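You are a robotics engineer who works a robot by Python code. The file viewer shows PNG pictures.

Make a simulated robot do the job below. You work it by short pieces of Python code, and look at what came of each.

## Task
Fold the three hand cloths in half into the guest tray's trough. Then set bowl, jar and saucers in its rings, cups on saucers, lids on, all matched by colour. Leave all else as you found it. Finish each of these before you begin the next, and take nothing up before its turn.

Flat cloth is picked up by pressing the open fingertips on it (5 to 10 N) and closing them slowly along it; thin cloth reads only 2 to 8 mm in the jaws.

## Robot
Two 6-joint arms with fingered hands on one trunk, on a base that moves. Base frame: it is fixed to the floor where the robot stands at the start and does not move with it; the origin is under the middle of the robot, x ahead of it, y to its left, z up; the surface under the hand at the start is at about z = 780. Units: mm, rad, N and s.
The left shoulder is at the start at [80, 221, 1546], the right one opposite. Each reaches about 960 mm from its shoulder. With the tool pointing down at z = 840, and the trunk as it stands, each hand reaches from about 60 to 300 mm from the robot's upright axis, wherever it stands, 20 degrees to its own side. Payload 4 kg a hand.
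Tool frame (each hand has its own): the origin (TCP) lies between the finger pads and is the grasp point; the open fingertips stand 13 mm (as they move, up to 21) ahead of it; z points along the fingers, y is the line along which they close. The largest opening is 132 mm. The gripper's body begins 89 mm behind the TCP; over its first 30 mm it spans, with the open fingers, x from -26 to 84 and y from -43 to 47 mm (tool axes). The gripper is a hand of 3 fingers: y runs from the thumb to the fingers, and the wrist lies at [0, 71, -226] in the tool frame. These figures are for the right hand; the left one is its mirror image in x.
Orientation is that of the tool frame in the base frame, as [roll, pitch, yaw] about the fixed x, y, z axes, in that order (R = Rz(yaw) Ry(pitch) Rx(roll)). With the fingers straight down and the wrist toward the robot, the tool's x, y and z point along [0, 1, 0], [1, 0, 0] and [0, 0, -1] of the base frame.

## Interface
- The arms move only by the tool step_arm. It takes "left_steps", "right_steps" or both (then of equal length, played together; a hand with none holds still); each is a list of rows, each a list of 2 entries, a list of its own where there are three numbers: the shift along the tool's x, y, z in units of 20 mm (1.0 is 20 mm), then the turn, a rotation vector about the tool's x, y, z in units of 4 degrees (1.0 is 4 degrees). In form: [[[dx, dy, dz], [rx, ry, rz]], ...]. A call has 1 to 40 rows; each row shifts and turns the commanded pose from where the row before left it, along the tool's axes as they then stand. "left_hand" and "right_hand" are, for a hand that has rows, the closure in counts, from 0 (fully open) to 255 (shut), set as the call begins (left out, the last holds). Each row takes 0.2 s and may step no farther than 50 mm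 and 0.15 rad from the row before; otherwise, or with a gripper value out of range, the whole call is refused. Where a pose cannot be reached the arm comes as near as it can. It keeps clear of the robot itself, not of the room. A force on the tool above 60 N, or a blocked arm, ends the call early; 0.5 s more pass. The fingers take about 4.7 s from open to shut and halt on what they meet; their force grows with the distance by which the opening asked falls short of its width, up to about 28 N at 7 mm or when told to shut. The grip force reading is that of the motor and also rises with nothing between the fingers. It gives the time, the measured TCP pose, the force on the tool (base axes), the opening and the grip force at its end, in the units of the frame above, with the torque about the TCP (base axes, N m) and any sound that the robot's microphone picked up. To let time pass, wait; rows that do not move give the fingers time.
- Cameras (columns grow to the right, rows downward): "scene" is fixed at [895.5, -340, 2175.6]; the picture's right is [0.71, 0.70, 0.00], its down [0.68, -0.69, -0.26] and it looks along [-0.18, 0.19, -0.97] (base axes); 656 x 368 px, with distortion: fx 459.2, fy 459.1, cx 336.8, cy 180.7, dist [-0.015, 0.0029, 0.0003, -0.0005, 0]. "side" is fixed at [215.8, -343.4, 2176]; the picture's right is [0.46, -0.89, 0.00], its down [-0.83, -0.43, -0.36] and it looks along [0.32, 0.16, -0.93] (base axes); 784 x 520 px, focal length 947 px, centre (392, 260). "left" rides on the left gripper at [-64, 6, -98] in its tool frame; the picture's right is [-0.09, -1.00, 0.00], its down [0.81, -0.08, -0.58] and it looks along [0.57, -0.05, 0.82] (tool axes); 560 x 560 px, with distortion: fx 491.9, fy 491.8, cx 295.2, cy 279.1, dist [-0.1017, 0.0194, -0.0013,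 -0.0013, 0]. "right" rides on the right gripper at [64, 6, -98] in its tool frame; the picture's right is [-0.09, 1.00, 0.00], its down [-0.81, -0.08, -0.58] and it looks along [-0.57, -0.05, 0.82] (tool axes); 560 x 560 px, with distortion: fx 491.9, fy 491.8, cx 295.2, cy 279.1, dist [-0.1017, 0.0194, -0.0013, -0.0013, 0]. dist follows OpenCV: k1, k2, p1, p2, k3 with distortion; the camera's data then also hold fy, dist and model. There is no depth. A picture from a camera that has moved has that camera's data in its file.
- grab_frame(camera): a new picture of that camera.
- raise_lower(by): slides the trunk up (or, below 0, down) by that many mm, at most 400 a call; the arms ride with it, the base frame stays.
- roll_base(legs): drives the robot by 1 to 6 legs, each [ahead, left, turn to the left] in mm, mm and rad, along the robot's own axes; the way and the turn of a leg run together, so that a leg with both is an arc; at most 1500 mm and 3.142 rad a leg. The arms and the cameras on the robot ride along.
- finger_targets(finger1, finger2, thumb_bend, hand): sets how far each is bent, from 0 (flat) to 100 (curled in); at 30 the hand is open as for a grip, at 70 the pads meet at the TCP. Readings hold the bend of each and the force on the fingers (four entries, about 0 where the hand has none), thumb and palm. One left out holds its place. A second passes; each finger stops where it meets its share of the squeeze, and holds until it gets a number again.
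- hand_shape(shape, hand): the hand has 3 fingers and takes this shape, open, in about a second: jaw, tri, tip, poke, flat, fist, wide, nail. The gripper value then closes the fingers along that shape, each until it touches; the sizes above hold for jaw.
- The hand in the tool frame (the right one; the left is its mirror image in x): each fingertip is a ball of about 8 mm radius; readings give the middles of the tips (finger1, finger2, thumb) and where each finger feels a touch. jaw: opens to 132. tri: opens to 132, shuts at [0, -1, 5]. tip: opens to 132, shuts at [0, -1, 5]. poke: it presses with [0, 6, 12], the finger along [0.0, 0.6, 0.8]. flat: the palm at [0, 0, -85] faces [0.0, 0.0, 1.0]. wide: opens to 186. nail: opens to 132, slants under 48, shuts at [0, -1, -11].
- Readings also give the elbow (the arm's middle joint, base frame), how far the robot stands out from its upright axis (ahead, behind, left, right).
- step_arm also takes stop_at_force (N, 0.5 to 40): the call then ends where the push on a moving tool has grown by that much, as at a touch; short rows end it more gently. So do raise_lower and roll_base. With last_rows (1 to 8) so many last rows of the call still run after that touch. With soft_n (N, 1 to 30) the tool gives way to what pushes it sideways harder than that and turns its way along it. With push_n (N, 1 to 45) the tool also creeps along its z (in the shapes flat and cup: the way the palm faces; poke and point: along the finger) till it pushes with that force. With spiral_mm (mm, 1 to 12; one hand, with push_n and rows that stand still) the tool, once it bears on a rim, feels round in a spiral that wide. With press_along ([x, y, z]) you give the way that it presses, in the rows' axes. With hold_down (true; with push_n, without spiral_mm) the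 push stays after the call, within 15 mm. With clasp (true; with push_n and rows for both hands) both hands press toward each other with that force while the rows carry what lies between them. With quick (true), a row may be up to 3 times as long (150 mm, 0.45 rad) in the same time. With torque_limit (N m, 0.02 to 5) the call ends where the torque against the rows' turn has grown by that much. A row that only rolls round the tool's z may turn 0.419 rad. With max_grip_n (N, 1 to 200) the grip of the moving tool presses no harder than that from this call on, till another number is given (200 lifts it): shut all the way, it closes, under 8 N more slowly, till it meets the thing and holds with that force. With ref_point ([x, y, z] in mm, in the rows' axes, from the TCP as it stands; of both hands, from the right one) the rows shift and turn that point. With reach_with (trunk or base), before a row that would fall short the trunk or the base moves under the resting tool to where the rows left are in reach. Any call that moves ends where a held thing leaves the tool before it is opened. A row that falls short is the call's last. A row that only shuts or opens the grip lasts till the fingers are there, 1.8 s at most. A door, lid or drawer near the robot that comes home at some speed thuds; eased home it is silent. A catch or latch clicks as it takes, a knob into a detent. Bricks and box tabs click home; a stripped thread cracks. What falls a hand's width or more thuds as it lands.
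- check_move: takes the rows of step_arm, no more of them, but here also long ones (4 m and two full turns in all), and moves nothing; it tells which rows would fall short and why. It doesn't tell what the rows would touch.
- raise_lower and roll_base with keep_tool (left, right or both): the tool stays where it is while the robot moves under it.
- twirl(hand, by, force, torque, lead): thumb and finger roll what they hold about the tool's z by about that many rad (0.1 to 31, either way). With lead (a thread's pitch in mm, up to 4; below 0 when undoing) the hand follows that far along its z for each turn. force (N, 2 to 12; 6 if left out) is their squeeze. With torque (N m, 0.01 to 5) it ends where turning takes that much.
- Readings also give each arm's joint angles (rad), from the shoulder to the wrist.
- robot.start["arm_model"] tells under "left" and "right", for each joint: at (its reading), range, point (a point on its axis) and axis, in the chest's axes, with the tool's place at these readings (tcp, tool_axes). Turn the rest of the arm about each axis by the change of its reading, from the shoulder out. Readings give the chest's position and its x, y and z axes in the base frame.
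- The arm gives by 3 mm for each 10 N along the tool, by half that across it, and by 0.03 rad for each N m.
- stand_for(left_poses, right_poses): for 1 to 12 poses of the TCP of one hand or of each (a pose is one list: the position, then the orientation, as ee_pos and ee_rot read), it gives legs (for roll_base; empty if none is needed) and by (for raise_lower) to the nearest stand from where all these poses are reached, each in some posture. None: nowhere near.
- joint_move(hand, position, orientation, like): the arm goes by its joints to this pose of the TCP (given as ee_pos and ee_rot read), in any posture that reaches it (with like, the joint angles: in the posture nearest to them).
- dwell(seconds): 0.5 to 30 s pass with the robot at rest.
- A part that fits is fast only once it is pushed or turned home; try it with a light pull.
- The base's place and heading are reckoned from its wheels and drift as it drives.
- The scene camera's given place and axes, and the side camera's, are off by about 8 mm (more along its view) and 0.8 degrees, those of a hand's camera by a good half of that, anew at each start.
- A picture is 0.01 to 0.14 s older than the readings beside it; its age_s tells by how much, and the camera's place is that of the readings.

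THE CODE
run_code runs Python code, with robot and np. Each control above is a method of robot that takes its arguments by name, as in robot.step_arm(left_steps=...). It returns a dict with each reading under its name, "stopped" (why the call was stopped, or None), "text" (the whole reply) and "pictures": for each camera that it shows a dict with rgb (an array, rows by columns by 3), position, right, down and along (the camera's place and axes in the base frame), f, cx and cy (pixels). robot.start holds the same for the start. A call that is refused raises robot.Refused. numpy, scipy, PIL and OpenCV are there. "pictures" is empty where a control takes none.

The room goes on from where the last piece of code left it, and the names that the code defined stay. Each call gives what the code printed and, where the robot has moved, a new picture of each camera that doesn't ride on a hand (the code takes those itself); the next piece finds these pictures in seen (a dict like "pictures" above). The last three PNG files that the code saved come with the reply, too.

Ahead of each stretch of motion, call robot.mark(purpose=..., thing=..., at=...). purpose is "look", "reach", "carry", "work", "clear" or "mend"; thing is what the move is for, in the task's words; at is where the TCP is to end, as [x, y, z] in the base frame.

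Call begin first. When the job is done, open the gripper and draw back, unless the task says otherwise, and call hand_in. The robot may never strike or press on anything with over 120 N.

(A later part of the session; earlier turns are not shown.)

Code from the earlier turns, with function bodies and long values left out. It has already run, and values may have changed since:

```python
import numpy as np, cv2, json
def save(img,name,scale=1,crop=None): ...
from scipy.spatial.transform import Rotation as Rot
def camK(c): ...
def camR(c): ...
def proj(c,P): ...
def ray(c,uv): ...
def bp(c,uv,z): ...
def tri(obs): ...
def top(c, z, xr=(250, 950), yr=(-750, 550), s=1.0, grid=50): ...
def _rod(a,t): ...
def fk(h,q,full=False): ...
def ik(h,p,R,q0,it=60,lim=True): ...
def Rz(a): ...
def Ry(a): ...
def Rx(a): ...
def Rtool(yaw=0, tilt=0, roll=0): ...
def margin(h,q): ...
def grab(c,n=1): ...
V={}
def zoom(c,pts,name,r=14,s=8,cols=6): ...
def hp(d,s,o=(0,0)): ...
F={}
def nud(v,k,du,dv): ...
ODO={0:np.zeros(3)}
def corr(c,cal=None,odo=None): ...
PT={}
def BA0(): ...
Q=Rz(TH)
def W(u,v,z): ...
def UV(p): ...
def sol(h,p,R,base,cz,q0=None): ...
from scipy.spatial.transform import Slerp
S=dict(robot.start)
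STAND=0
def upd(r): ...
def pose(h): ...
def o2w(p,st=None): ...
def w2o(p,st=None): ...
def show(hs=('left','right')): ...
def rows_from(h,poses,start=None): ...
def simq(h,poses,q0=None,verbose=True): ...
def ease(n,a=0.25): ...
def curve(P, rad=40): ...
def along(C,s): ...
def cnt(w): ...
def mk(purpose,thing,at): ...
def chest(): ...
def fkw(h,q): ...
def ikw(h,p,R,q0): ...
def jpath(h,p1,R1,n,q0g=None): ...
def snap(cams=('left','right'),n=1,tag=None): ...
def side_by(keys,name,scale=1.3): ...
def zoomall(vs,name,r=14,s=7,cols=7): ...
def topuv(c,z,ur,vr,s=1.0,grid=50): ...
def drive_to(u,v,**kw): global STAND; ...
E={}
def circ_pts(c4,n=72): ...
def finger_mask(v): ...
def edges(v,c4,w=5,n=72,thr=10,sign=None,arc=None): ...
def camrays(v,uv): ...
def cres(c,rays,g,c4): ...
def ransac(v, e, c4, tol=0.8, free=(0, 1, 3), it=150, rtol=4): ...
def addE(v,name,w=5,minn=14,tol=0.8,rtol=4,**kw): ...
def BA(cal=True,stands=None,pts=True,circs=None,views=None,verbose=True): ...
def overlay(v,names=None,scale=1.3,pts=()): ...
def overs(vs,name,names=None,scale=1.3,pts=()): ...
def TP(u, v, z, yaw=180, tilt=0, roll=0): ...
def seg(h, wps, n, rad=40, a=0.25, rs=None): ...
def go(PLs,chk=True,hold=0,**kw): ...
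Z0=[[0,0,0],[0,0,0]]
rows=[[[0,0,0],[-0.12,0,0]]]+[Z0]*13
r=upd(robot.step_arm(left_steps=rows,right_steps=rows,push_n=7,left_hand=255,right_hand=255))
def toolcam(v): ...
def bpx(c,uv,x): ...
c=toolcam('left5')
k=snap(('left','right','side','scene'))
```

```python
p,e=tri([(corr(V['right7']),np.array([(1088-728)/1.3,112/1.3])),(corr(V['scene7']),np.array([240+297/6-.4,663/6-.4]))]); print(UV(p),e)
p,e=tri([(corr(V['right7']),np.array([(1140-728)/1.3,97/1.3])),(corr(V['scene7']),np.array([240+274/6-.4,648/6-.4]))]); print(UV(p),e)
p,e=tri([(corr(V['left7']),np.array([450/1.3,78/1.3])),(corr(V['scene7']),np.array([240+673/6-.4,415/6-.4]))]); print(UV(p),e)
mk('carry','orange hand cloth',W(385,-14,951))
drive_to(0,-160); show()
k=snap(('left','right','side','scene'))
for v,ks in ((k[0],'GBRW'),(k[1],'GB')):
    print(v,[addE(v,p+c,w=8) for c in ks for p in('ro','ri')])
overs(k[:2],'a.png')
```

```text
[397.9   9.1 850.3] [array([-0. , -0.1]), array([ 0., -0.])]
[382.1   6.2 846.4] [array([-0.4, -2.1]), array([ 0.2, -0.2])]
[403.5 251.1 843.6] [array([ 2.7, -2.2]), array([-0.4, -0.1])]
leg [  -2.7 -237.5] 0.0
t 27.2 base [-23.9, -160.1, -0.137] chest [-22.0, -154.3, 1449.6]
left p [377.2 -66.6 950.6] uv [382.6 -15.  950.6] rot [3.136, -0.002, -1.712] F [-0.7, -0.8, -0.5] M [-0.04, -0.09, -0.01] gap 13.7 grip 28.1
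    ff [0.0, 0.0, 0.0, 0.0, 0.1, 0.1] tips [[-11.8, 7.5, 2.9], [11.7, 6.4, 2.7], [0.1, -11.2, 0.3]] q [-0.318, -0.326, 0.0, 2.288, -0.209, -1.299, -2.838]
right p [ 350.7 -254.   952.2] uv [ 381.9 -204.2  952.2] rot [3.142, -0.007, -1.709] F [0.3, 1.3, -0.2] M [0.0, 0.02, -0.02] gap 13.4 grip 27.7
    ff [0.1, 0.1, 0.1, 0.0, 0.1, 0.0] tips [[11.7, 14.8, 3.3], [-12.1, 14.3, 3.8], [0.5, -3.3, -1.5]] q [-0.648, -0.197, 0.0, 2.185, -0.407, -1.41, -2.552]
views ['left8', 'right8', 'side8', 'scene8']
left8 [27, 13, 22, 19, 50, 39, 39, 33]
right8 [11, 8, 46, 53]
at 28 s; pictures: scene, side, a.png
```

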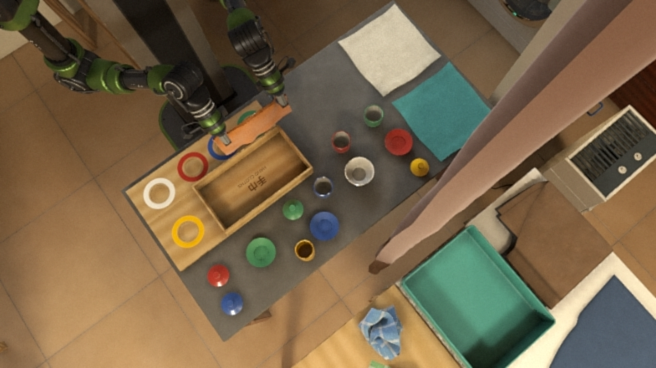

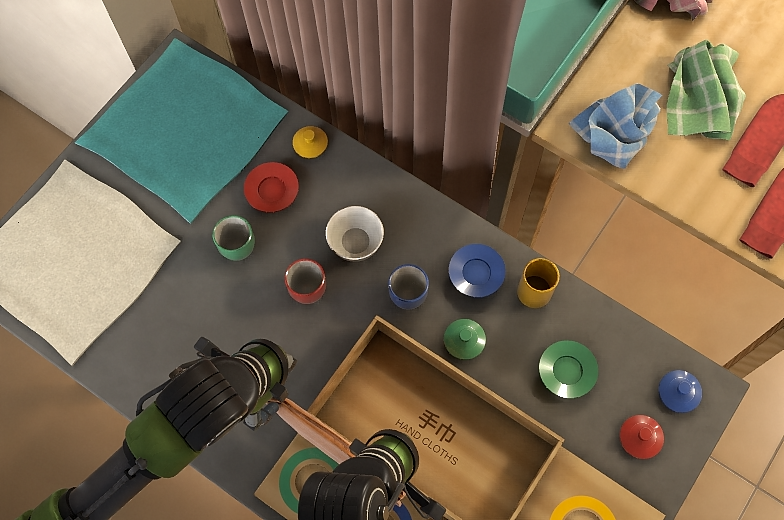

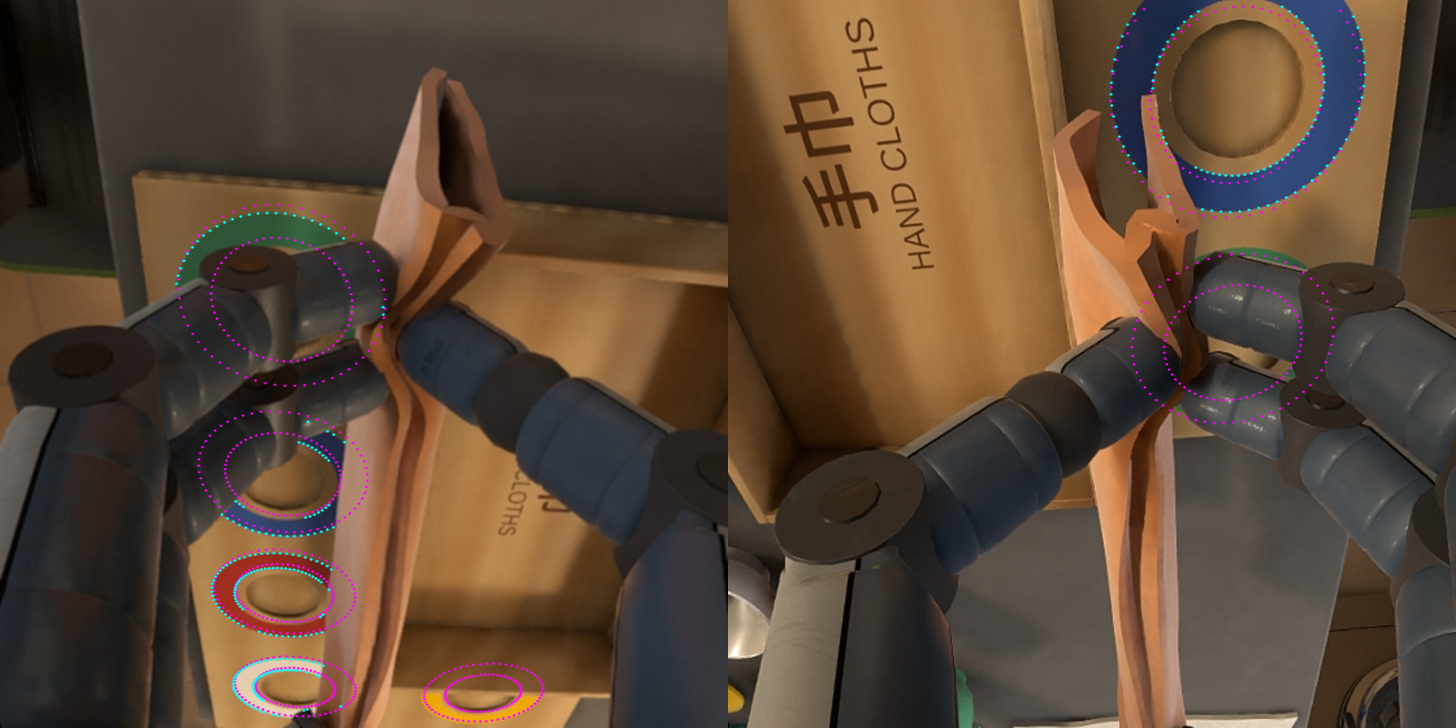

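```python
del E['left8'],E['right8']
def refresh():
    # pose from the hand cameras' data (no move)
    for h,off in (('left',None),('right',None)):
        c=robot.grab_frame(camera=h)['pictures'][h]
        k=[k for k in V if k.startswith(h) and 'S' in V[k]][-1]
        print(h,'cam moved',c['position']-V[k]['position'])
refresh()
k=snap()
def loc(vs,ws=(8,4,3)):
    for w in ws:
        for v,ks in vs: n_=[addE(v,p+c,w=w,minn=25,rtol=2) for c in ks for p in('ro','ri')]
        BA(cal=False,stands=[STAND],pts=False,circs=[],views=[v for v,ks in vs],verbose=(w==ws[-1]))
loc([(k[0],'GRWY'),(k[1],'B')])
overs(k[:2],'a.png'); show()
```

```text
left cam moved [ 0.  -0.4  0.1]
right cam moved [0.6 2.1 0.2]
views ['left9', 'right9']
cost 25.7 n 409
odo 2 [1.4 2.2] 0.18
t 27.2 base [-23.9, -160.1, -0.137] chest [-22.0, -154.3, 1449.6]
left p [377.2 -66.6 950.6] uv [383.4 -11.9 950.6] rot [3.136, -0.002, -1.712] F [-0.7, -0.8, -0.5] M [-0.04, -0.09, -0.01] gap 13.7 grip 28.1
    ff [0.0, 0.0, 0.0, 0.0, 0.1, 0.1] tips [[-11.8, 7.5, 2.9], [11.7, 6.4, 2.7], [0.1, -11.2, 0.3]] q [-0.318, -0.326, 0.0, 2.288, -0.209, -1.299, -2.838]
right p [ 350.7 -254.   952.2] uv [ 382.8 -201.2  952.2] rot [3.142, -0.007, -1.709] F [0.3, 1.3, -0.2] M [0.0, 0.02, -0.02] gap 13.4 grip 27.7
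    ff [0.1, 0.1, 0.1, 0.0, 0.1, 0.0] tips [[11.7, 14.8, 3.3], [-12.1, 14.3, 3.8], [0.5, -3.3, -1.5]] q [-0.648, -0.197, 0.0, 2.185, -0.407, -1.41, -2.552]
at 28 s; pictures: a.png
```

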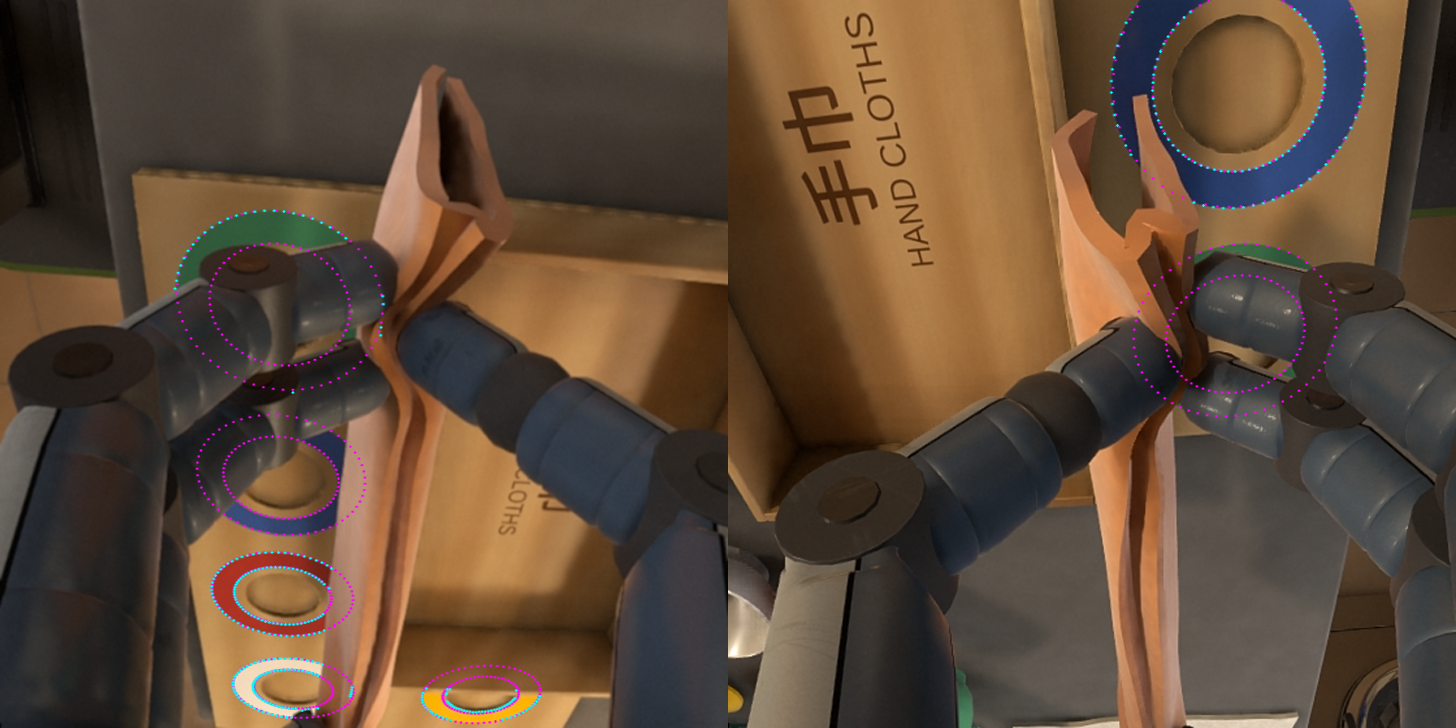

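```python
def lay_path(h,v,du,zend,uend):
    return [TP(377+du,v+22,925),TP(381+du,v,903),TP(440+du,v,884),TP(485+du,v,853),TP(uend+du,v,zend)]
mk('carry','orange hand cloth',W(526,-112.5,821))
go({'left':seg('left',lay_path('left',-112.5,0,821,526),30,rad=25,a=0.15),'right':seg('right',lay_path('right',-301.5,3,821,526),30,rad=25,a=0.15)},stop_at_force=None) if False else go({'left':seg('left',lay_path('left',-112.5,0,821,526),30,rad=25,a=0.15),'right':seg('right',lay_path('right',-301.5,3,821,526),30,rad=25,a=0.15)})
show()
k=snap(('left','right','side','scene')); side_by(k[:2],'a.png')
def tview(k,z=800,ur=(380,620),vr=(-400,-10),name='t.png',s=2):
    save(np.hstack([topuv(corr(V[x]),z,ur,vr,s) for x in k]),name)
tview(k[2:])
```

```text
t 34.7 base [-23.9, -160.1, -0.137] chest [-21.7, -159.5, 1449.6]
left p [ 503.6 -188.8  821.5] uv [ 525.3 -115.7  821.5] rot [-3.138, 0.003, -1.712] F [-0.7, -0.5, -0.2] M [-0.04, -0.08, -0.03] gap 13.8 grip 27.9
    ff [0.1, 0.0, 0.0, 0.1, 0.0, 0.0] tips [[-11.6, 7.6, 2.7], [11.7, 6.4, 2.7], [0.1, -11.2, 0.3]] q [-0.443, 0.089, 0.0, 1.501, -0.347, -0.965, -2.594]
right p [ 481.5 -376.1  820.7] uv [ 529.1 -304.2  820.7] rot [-3.138, 0.005, -1.709] F [-0.5, 0.9, 0.0] M [-0.02, -0.03, -0.02] gap 13.4 grip 27.4
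    ff [0.0, 0.0, 0.0, 0.0, 0.1, 0.0] tips [[11.7, 14.8, 3.3], [-12.1, 14.3, 3.8], [0.5, -3.3, -1.5]] q [-0.195, 0.01, 0.0, 1.588, -0.154, -0.911, -2.896]
views ['left10', 'right10', 'side10', 'scene10']
at 35 s; pictures: scene, side, a.png, t.png
```

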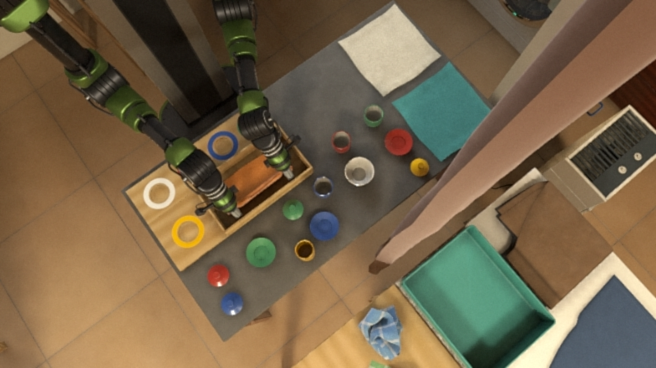

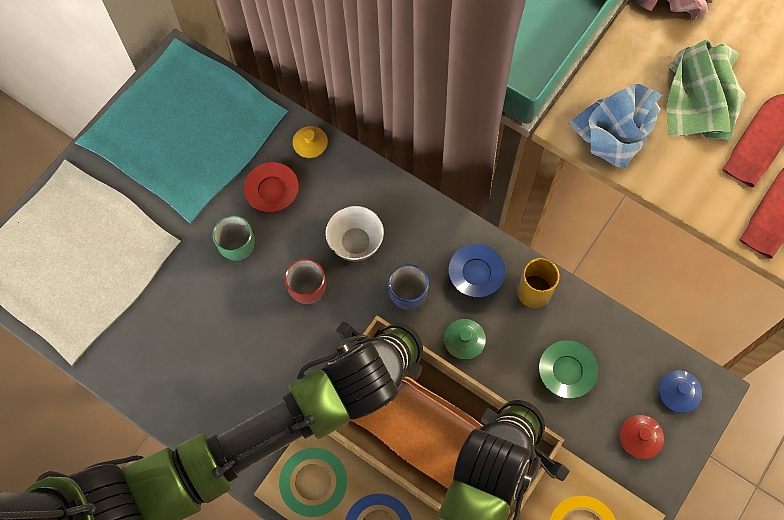

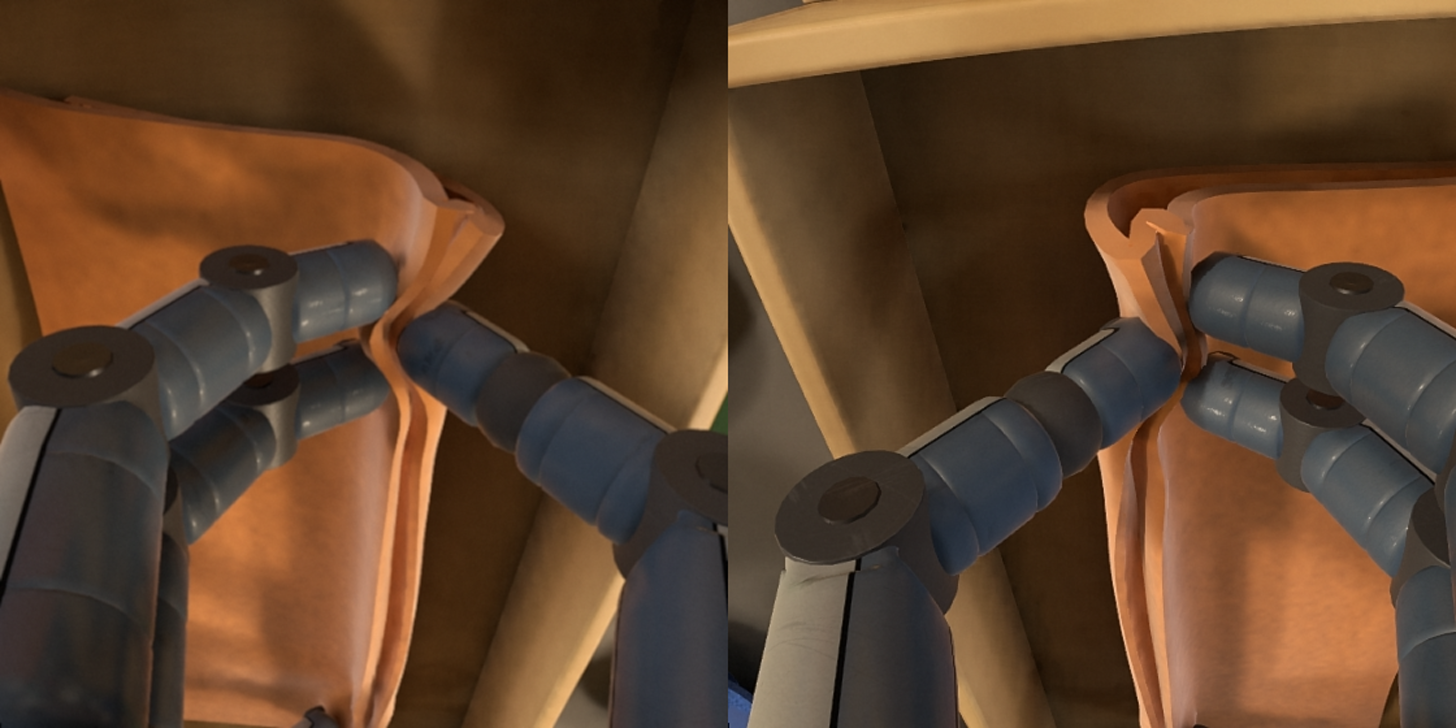

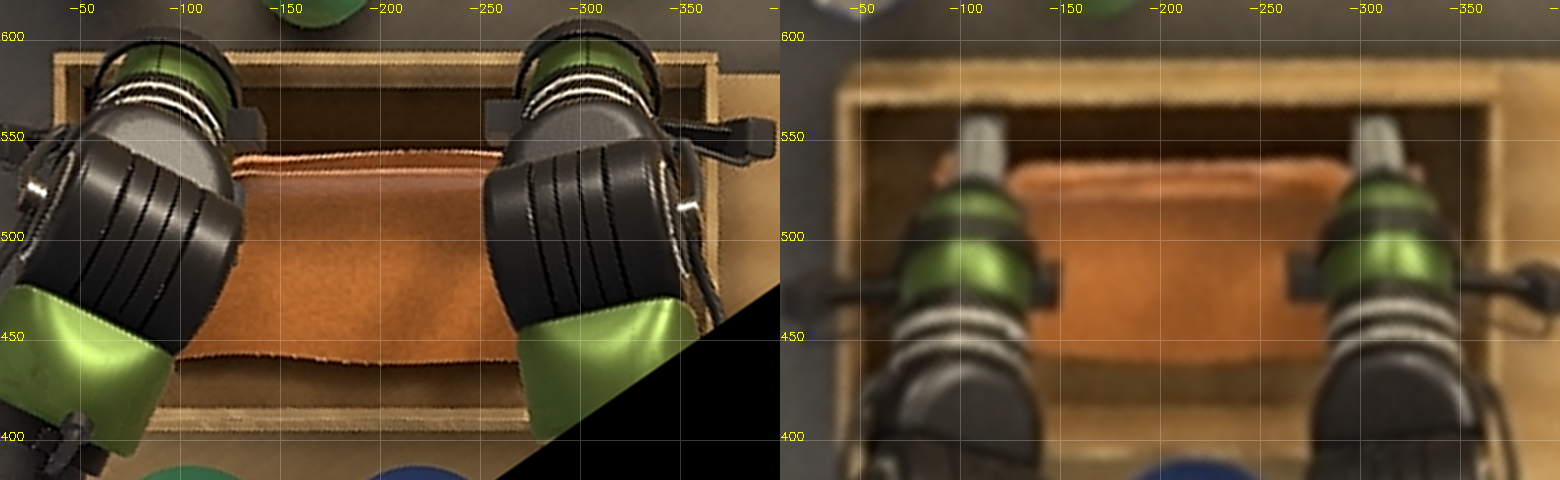

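```python
mk('clear','orange hand cloth',W(500,-112,930))
upd(robot.step_arm(left_steps=[Z0]*6,right_steps=[Z0]*6,left_hand=cnt(32),right_hand=cnt(32))); show()
k=snap(); side_by(k,'a.png')
```

```text
t 36.6 base [-23.9, -160.1, -0.137] chest [-21.8, -159.5, 1449.6]
left p [ 504.5 -188.9  821.7] uv [ 526.2 -115.6  821.7] rot [-3.138, 0.003, -1.71] F [-0.1, 0.2, -0.5] M [-0.05, -0.05, 0.02] gap 32.6 grip 0.1
    ff [0.0, 0.0, 0.0, 0.0, 0.0, 0.0] tips [[-12.2, 24.3, 5.2], [11.4, 24.0, 5.2], [0.8, -24.9, 4.6]] q [-0.443, 0.091, 0.0, 1.499, -0.347, -0.965, -2.594]
right p [ 481.6 -376.1  820.7] uv [ 529.2 -304.2  820.7] rot [-3.136, 0.005, -1.709] F [-0.1, 0.0, 0.2] M [-0.01, -0.01, -0.01] gap 32.2 grip 0.0
    ff [0.0, 0.0, 0.0, 0.0, 0.0, 0.1] tips [[12.5, 23.5, 4.9], [-11.6, 25.7, 6.0], [1.0, -25.8, 4.0]] q [-0.195, 0.01, 0.0, 1.588, -0.155, -0.909, -2.894]
views ['left11', 'right11']
at 37 s; pictures: scene, side, a.png
```

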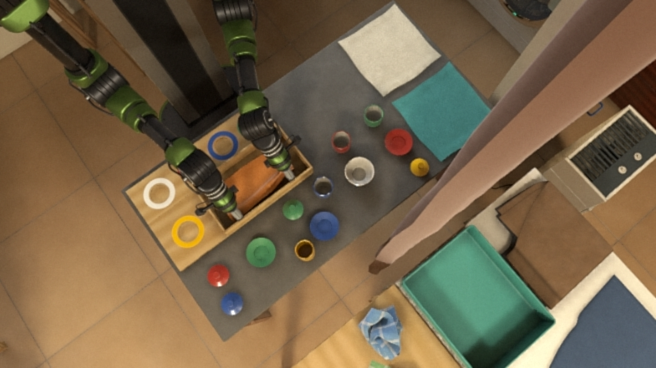

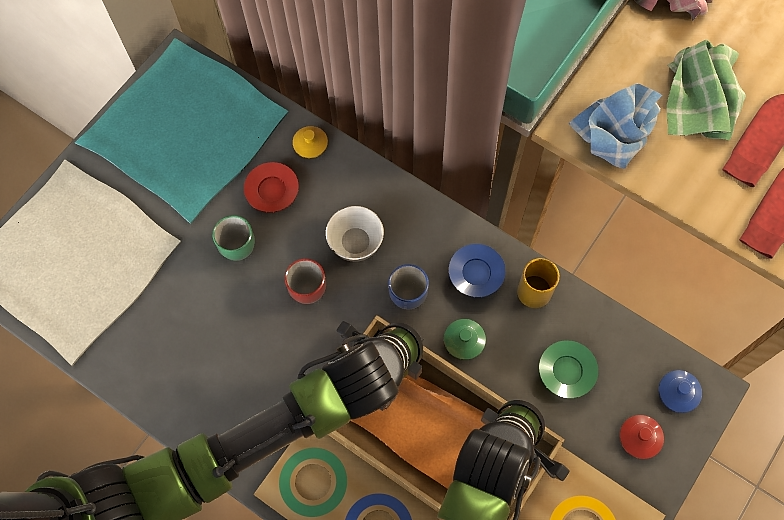

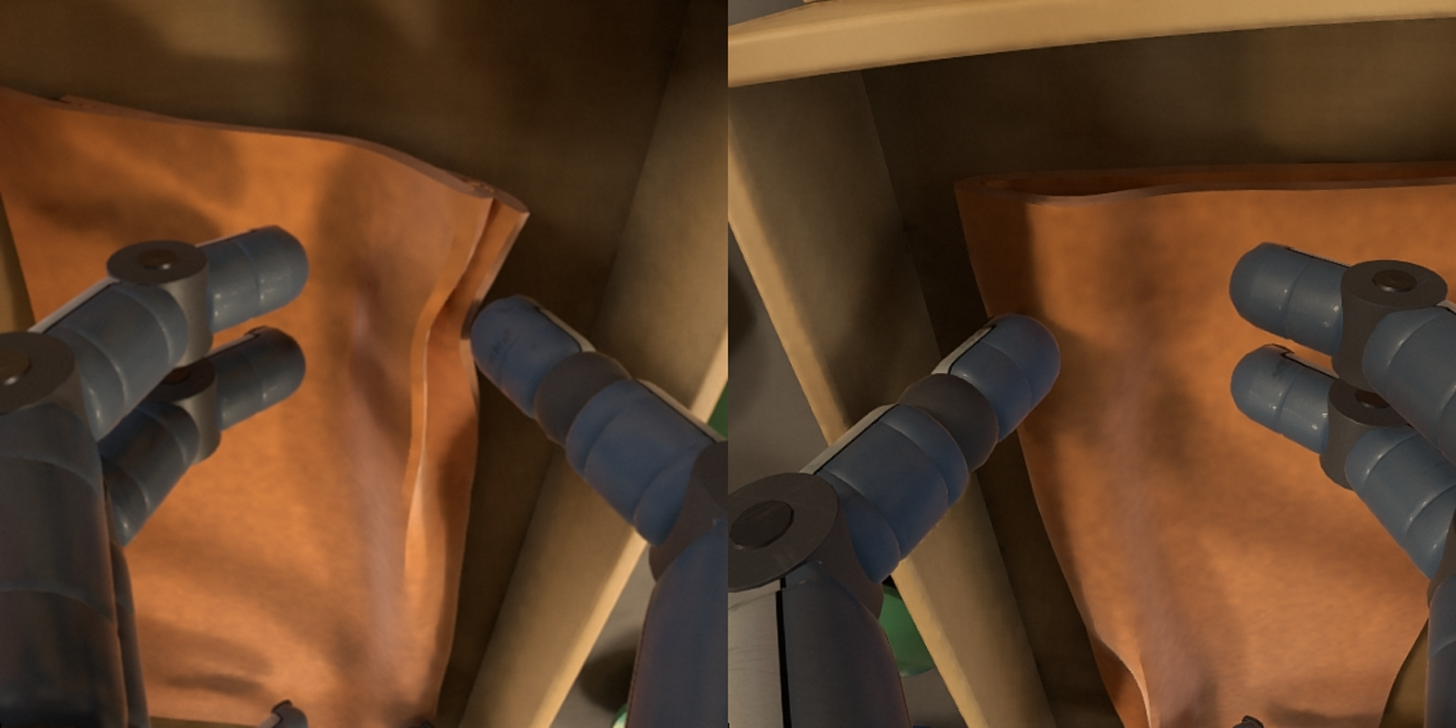

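```python
go({'left':seg('left',[TP(528,-115,885),TP(400,-14,912)],15,rad=40),'right':seg('right',[TP(530,-304,885),TP(397.5,-204,912)],15,rad=40)}); show()
k=snap(('left','right','side','scene')); side_by(k[:2],'a.png'); tview(k[2:],797)
```

```text
t 40.4 base [-23.9, -160.1, -0.137] chest [-23.0, -158.7, 1449.6]
left p [392.8 -70.5 912.3] uv [399.4 -13.7 912.3] rot [3.14, -0.003, -1.702] F [0.0, 0.1, -1.2] M [-0.03, -0.03, -0.02] gap 32.5 grip 0.0
    ff [0.0, 0.0, 0.1, 0.0, 0.1, 0.0] tips [[-12.2, 24.3, 5.2], [11.4, 24.0, 5.2], [0.8, -24.9, 4.6]] q [-0.293, -0.311, 0.0, 2.161, -0.206, -1.18, -2.827]
right p [ 365.2 -258.7  912.1] uv [ 397.8 -203.9  912.1] rot [3.14, -0.002, -1.709] F [0.5, -0.3, 0.4] M [0.05, 0.07, -0.01] gap 32.2 grip 0.0
    ff [0.0, 0.0, 0.1, 0.1, 0.0, 0.0] tips [[12.5, 23.5, 4.9], [-11.6, 25.7, 6.0], [1.0, -25.8, 4.0]] q [-0.618, -0.19, 0.0, 2.058, -0.398, -1.292, -2.531]
views ['left12', 'right12', 'side12', 'scene12']
at 40 s; pictures: scene, side, a.png, t.png
```

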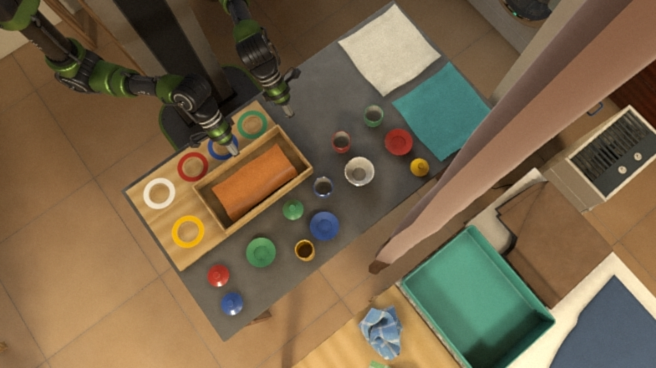

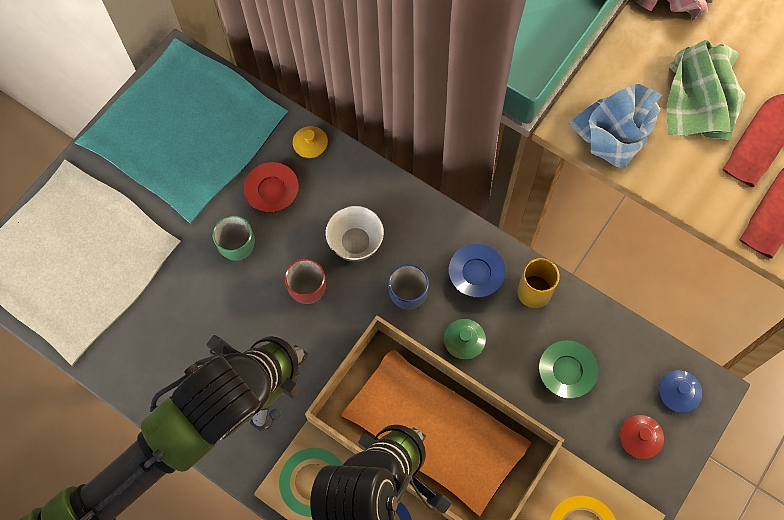

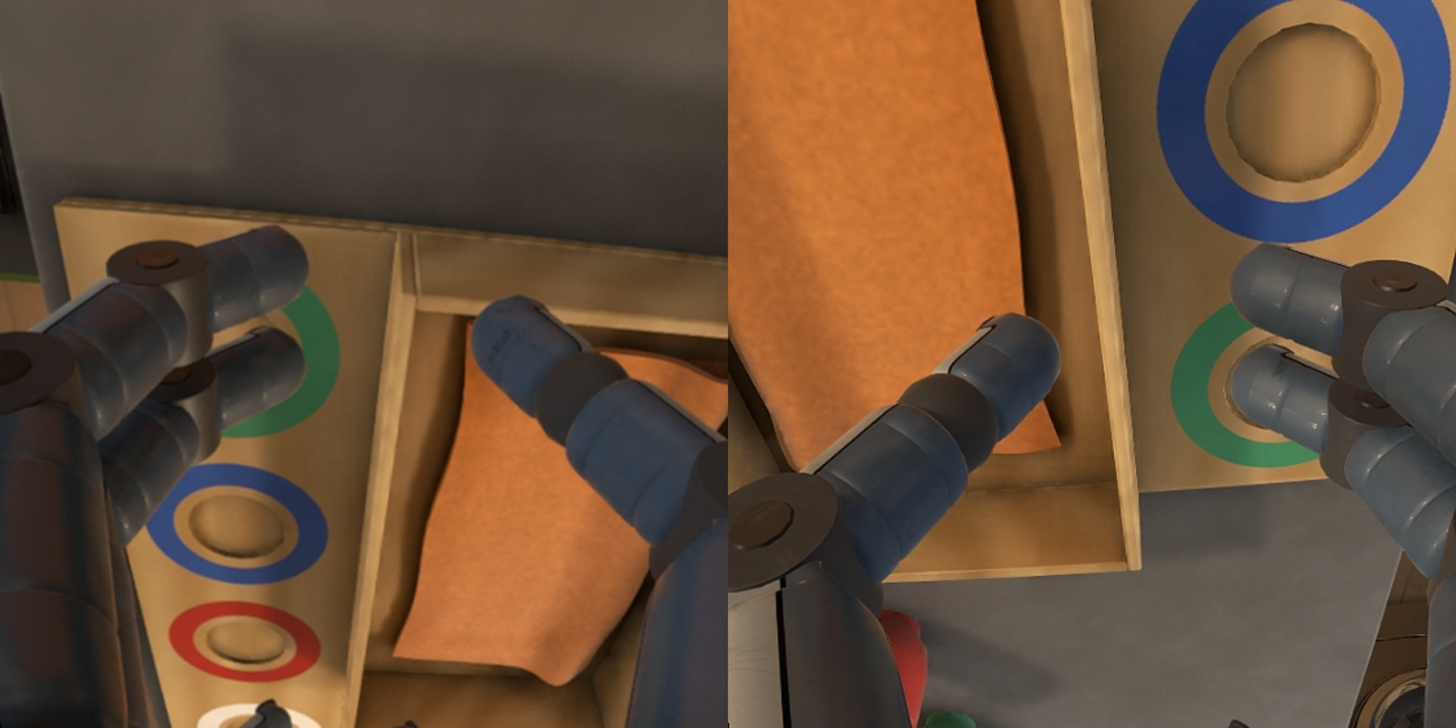

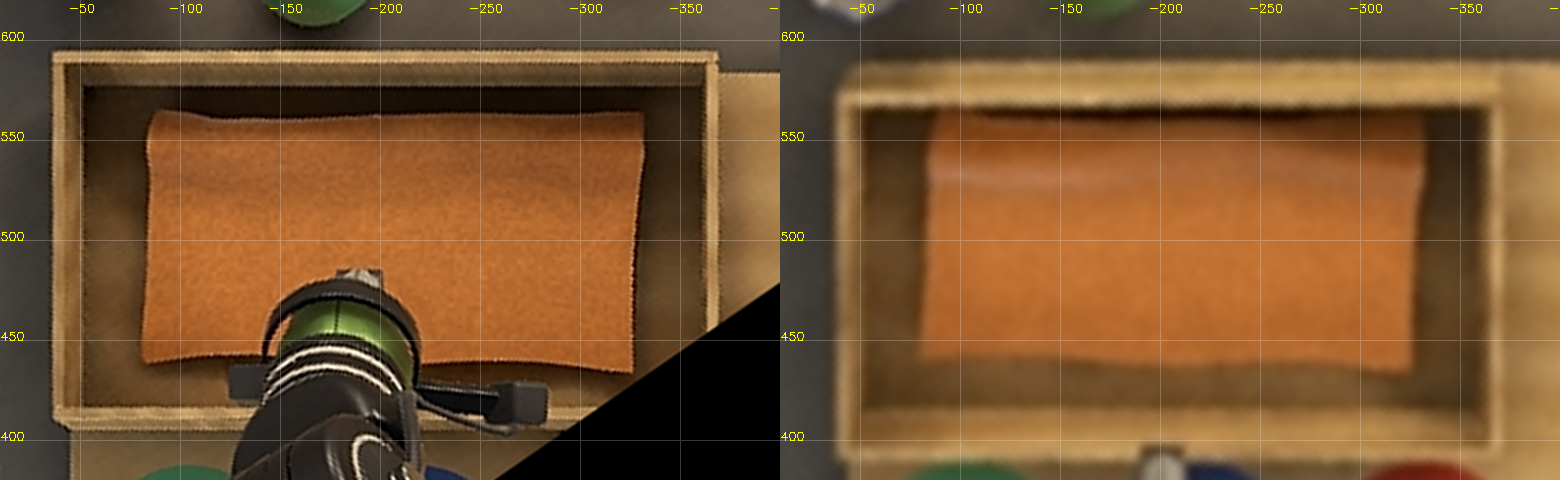

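```python
print('bottom left corner',UV(bp(corr(V['left11']),[66/1.3,97/1.3],795)[0]))
a=topuv(corr(V['left11']),796,(410,580),(-130,-50),4,10); b=topuv(corr(V['right11']),796,(410,580),(-360,-280),4,10)
c=topuv(corr(V['right12']),799,(410,580),(-250,-60),4,10)
save(np.hstack([a,b,c]),'t.png')
save(V['left12']['rgb'],'a.png',4,(280,220,560,560))
```

```text
bottom left corner [459.7 -80.8 795. ]
at 40 s; pictures: t.png, a.png
```

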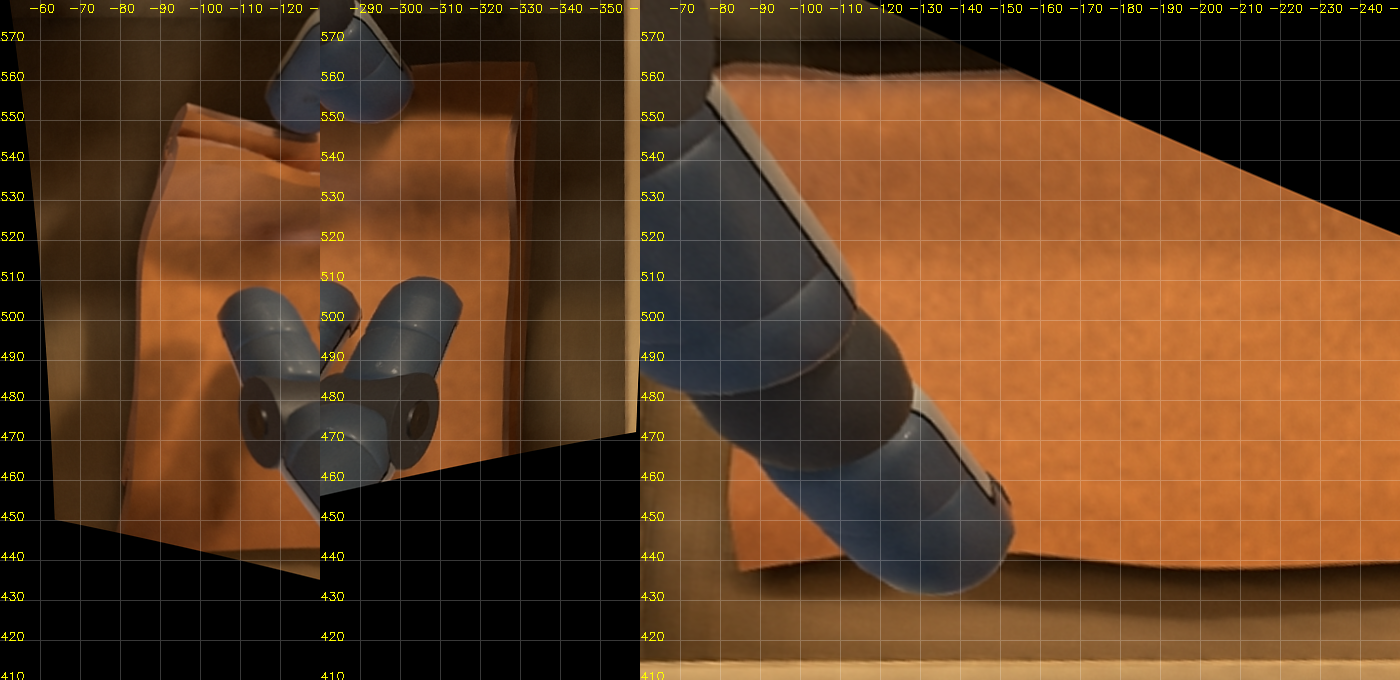

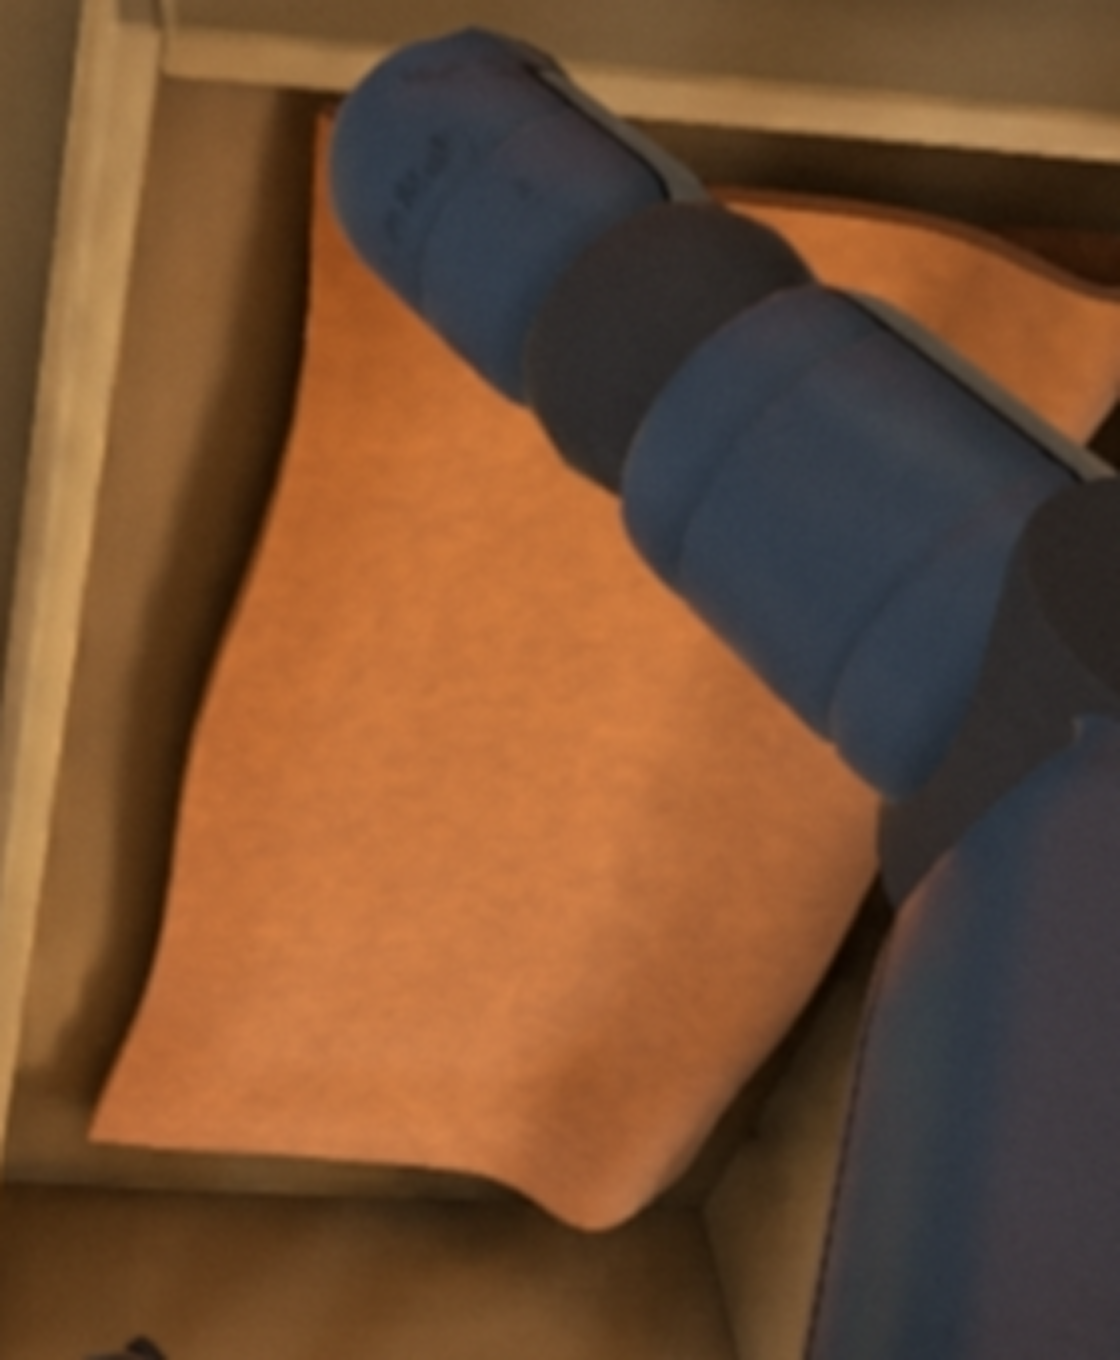

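```python
loc([('left12','GBR'),('right12','GB')],ws=(4,3))
mk('reach','white hand cloth',W(392,510,912))
drive_to(0,366); show()
import time; time.sleep(0.8)
k=snap(('left','right','side','scene'))
overs(k[:2],'a.png',pts=[PT[x] for x in PT if x[0] in'wt'])
```

```text
cost 12.9 n 497
odo 2 [1.5 2.5] 0.12
leg [  0.9 525.2] 0.0
t 43.7 base [42.1, 361.3, -0.129] chest [46.2, 358.6, 1449.6]
left p [461.5 451.  912.3] uv [396.6 512.3 912.3] rot [3.14, -0.002, -1.695] F [-0.2, 0.0, -0.8] M [-0.01, -0.06, 0.02] gap 32.5 grip 0.2
    ff [0.1, 0.0, 0.1, 0.1, 0.0, 0.1] tips [[-12.2, 24.3, 5.2], [11.4, 24.0, 5.2], [0.8, -24.9, 4.6]] q [-0.293, -0.311, 0.0, 2.159, -0.206, -1.18, -2.827]
right p [435.3 262.6 911.9] uv [396.3 322.1 911.9] rot [3.14, -0.002, -1.7] F [-0.5, 0.0, 0.0] M [0.01, -0.08, 0.0] gap 32.2 grip 0.0
    ff [0.1, 0.1, 0.0, 0.1, 0.1, 0.1] tips [[12.5, 23.5, 4.9], [-11.6, 25.7, 6.0], [1.0, -25.8, 4.0]] q [-0.616, -0.19, 0.0, 2.058, -0.398, -1.292, -2.531]
views ['left13', 'right13', 'side13', 'scene13']
at 44 s; pictures: scene, side, a.png
```

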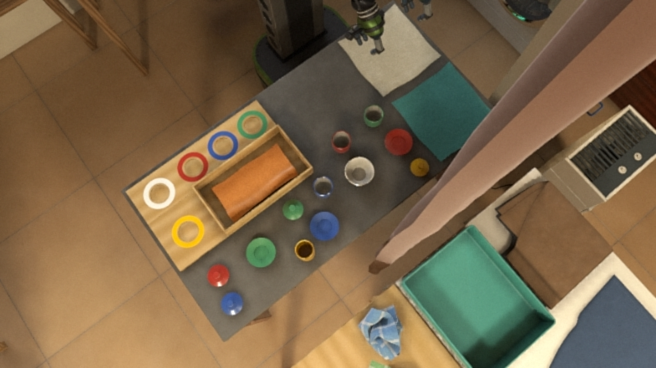

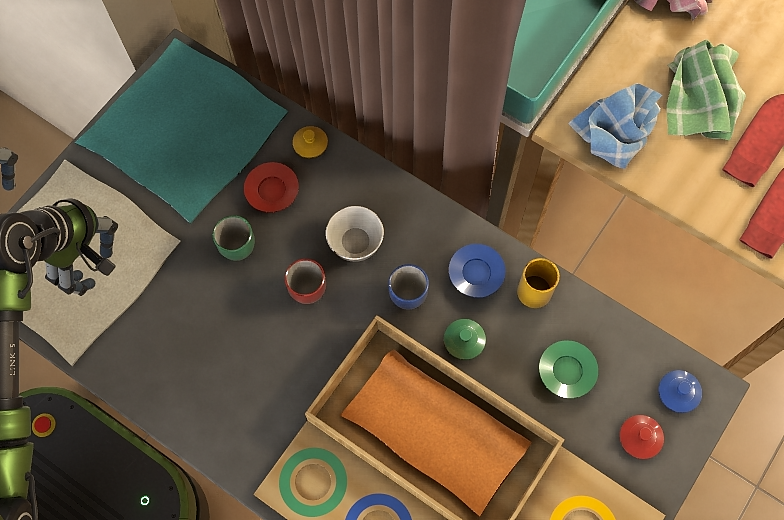

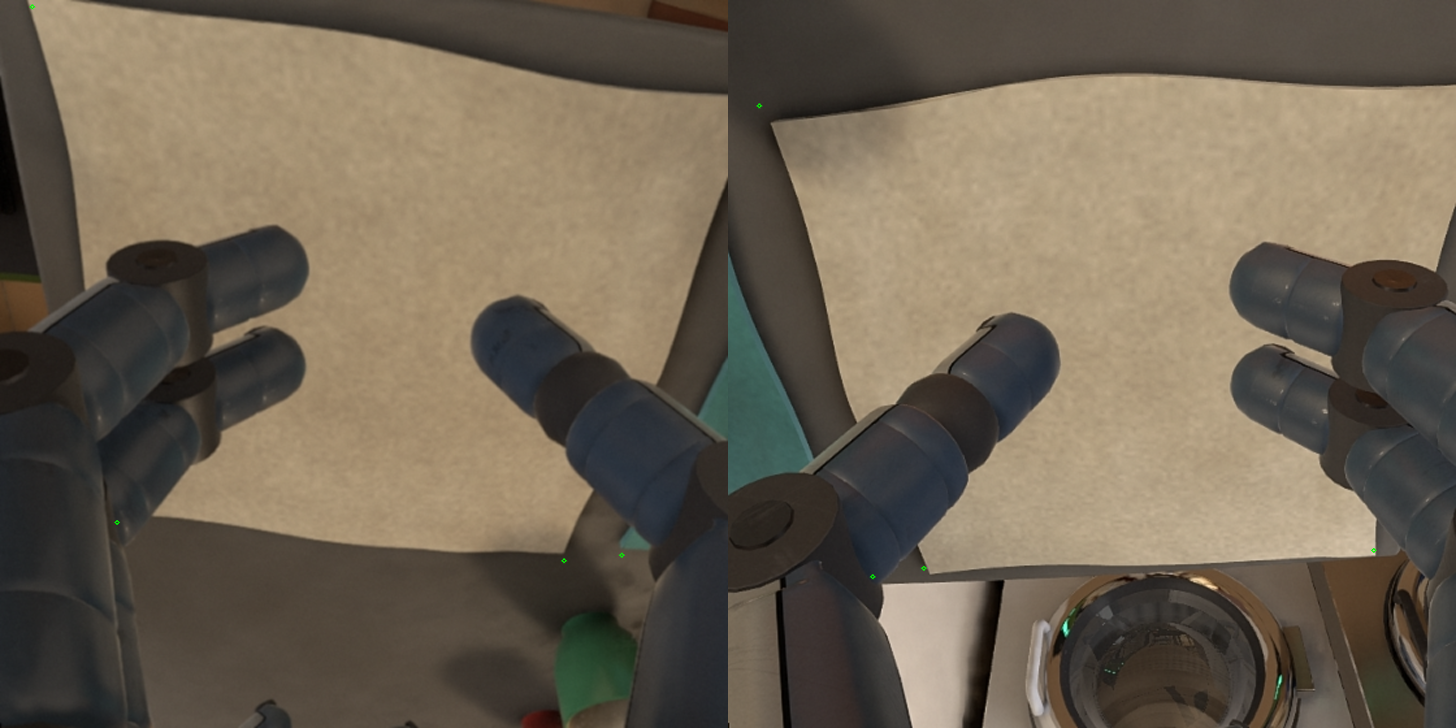

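```python
F['left13']=hp(dict(wFR=(565.5,553),tNR=(619,548)),1.3)
F['right13']=hp(dict(wFR=(771-728,123),wFL=(930-728,573),wNL=(1375-728,555)),1.3)
BA(cal=False,stands=[STAND],pts=False,circs=[],views=['left13','right13'])
for v in ('left13','right13'): print(v,[(k,(proj(corr(V[v]),PT[k])[0]-F[v][k])) for k in F[v]])
def pinch(name,L,Rr,n=10,z=800):
    mk('reach',name,W(L[0],L[1],797))
    go({'left':seg('left',[TP(L[0],L[1],z,tilt=-0.5)],n),'right':seg('right',[TP(Rr[0],Rr[1],z,tilt=-0.5)],n)},left_hand=cnt(58),right_hand=cnt(58)); show()
    mk('work',name,W(L[0],L[1],795))
    upd(robot.step_arm(left_steps=[Z0]*5,right_steps=[Z0]*5,push_n=7)); show()
    if min(S['left_wrist_force'][2],S['right_wrist_force'][2])<4: print('no press'); return
    upd(robot.step_arm(left_steps=[Z0]*13,right_steps=[Z0]*13,push_n=7,left_hand=255,right_hand=255)); show()
print(TP(392,510,800,tilt=-0.5)[1]@[0,-38,4])
pinch('white hand cloth',(392,509.7),(390,319.7))
k=snap(('left','right','side','scene')); side_by(k[:2],'a.png'); tview(k[2:],784,(230,600),(240,600))
```

```text
cost 4.8 n 13
odo 3 [ 1.7 -3.4] 0.08
left13 [('wFR', array([-1.9,  0.3])), ('tNR', array([ 1.8, -0.3]))]
right13 [('wFR', array([-0.3, -0.5])), ('wFL', array([0., 1.])), ('wNL', array([0.4, 1. ]))]
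[37.6 -5.1 -4.3]
t 46.8 base [42.2, 361.6, -0.129] chest [46.3, 360.9, 1449.6]
left p [455.1 457.1 799.9] uv [391.7 511.4 799.9] rot [3.138, -0.002, -1.702] F [-0.6, 0.4, -0.6] M [-0.08, -0.13, 0.01] gap 57.2 grip 0.0
    ff [0.1, 0.0, 0.0, 0.0, 0.0, 0.0] tips [[-11.6, 35.8, 5.3], [11.9, 37.8, 4.8], [-0.2, -38.8, 4.6]] q [-0.286, -0.33, 0.0, 1.847, -0.239, -0.855, -2.761]
right p [428.6 268.6 799.9] uv [391.  321.1 799.9] rot [3.138, -0.003, -1.709] F [0.0, -0.1, 0.1] M [0.02, 0.0, -0.01] gap 57.0 grip 0.2
    ff [0.1, 0.0, 0.0, 0.0, 0.1, 0.0] tips [[11.9, 37.3, 4.7], [-11.6, 35.9, 5.5], [-0.4, -38.2, 3.7]] q [-0.641, -0.204, 0.0, 1.744, -0.478, -1.009, -2.347]
t 48.5 base [42.1, 361.6, -0.129] chest [44.7, 360.8, 1449.7]
left p [455.4 456.8 796.6] uv [392.  511.2 796.6] rot [3.138, -0.002, -1.703] F [-0.8, 1.6, 7.8] M [0.0, 0.01, -0.02] gap 57.5 grip 0.1
    ff [0.1, 0.0, 0.0, 0.1, 0.0, 0.1] tips [[-11.9, 36.9, 5.1], [11.9, 37.8, 4.8], [-0.2, -38.8, 4.6]] q [-0.284, -0.325, 0.0, 1.833, -0.239, -0.846, -2.759]
right p [427.9 268.3 796.4] uv [390.3 320.7 796.4] rot [3.135, 0.002, -1.709] F [0.3, -1.2, 7.7] M [-0.06, -0.01, -0.01] gap 57.5 grip 0.1
    ff [0.0, 0.0, 0.0, 0.1, 0.1, 0.0] tips [[11.9, 37.3, 4.7], [-11.9, 35.8, 5.1], [-0.4, -38.2, 3.7]] q [-0.635, -0.202, 0.0, 1.731, -0.471, -0.997, -2.347]
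t 53.6 base [42.1, 361.6, -0.129] chest [44.4, 361.1, 1449.7]
left p [454.6 456.6 795.4] uv [391.3 510.9 795.4] rot [3.136, -0.002, -1.703] F [-2.3, 1.1, 7.0] M [-0.09, -0.06, -0.03] gap 14.8 grip 27.9
    ff [0.0, 0.0, 0.1, 0.0, 0.0, 0.0] tips [[-11.6, 11.0, 2.9], [12.6, 11.5, 3.2], [0.1, -6.8, -2.1]] q [-0.288, -0.325, 0.0, 1.827, -0.241, -0.845, -2.758]
right p [427.4 269.2 794.6] uv [389.7 321.5 794.6] rot [3.133, 0.005, -1.707] F [-0.8, 1.1, 7.9] M [0.03, 0.07, 0.01] gap 15.2 grip 27.7
    ff [0.0, 0.0, 0.1, 0.1, 0.0, 0.0] tips [[12.2, 8.5, 2.2], [-12.2, 7.7, 2.9], [-0.3, -9.6, 0.0]] q [-0.635, -0.202, 0.0, 1.726, -0.468, -0.991, -2.346]
views ['left14', 'right14', 'side14', 'scene14']
at 54 s; pictures: scene, side, a.png, t.png
```

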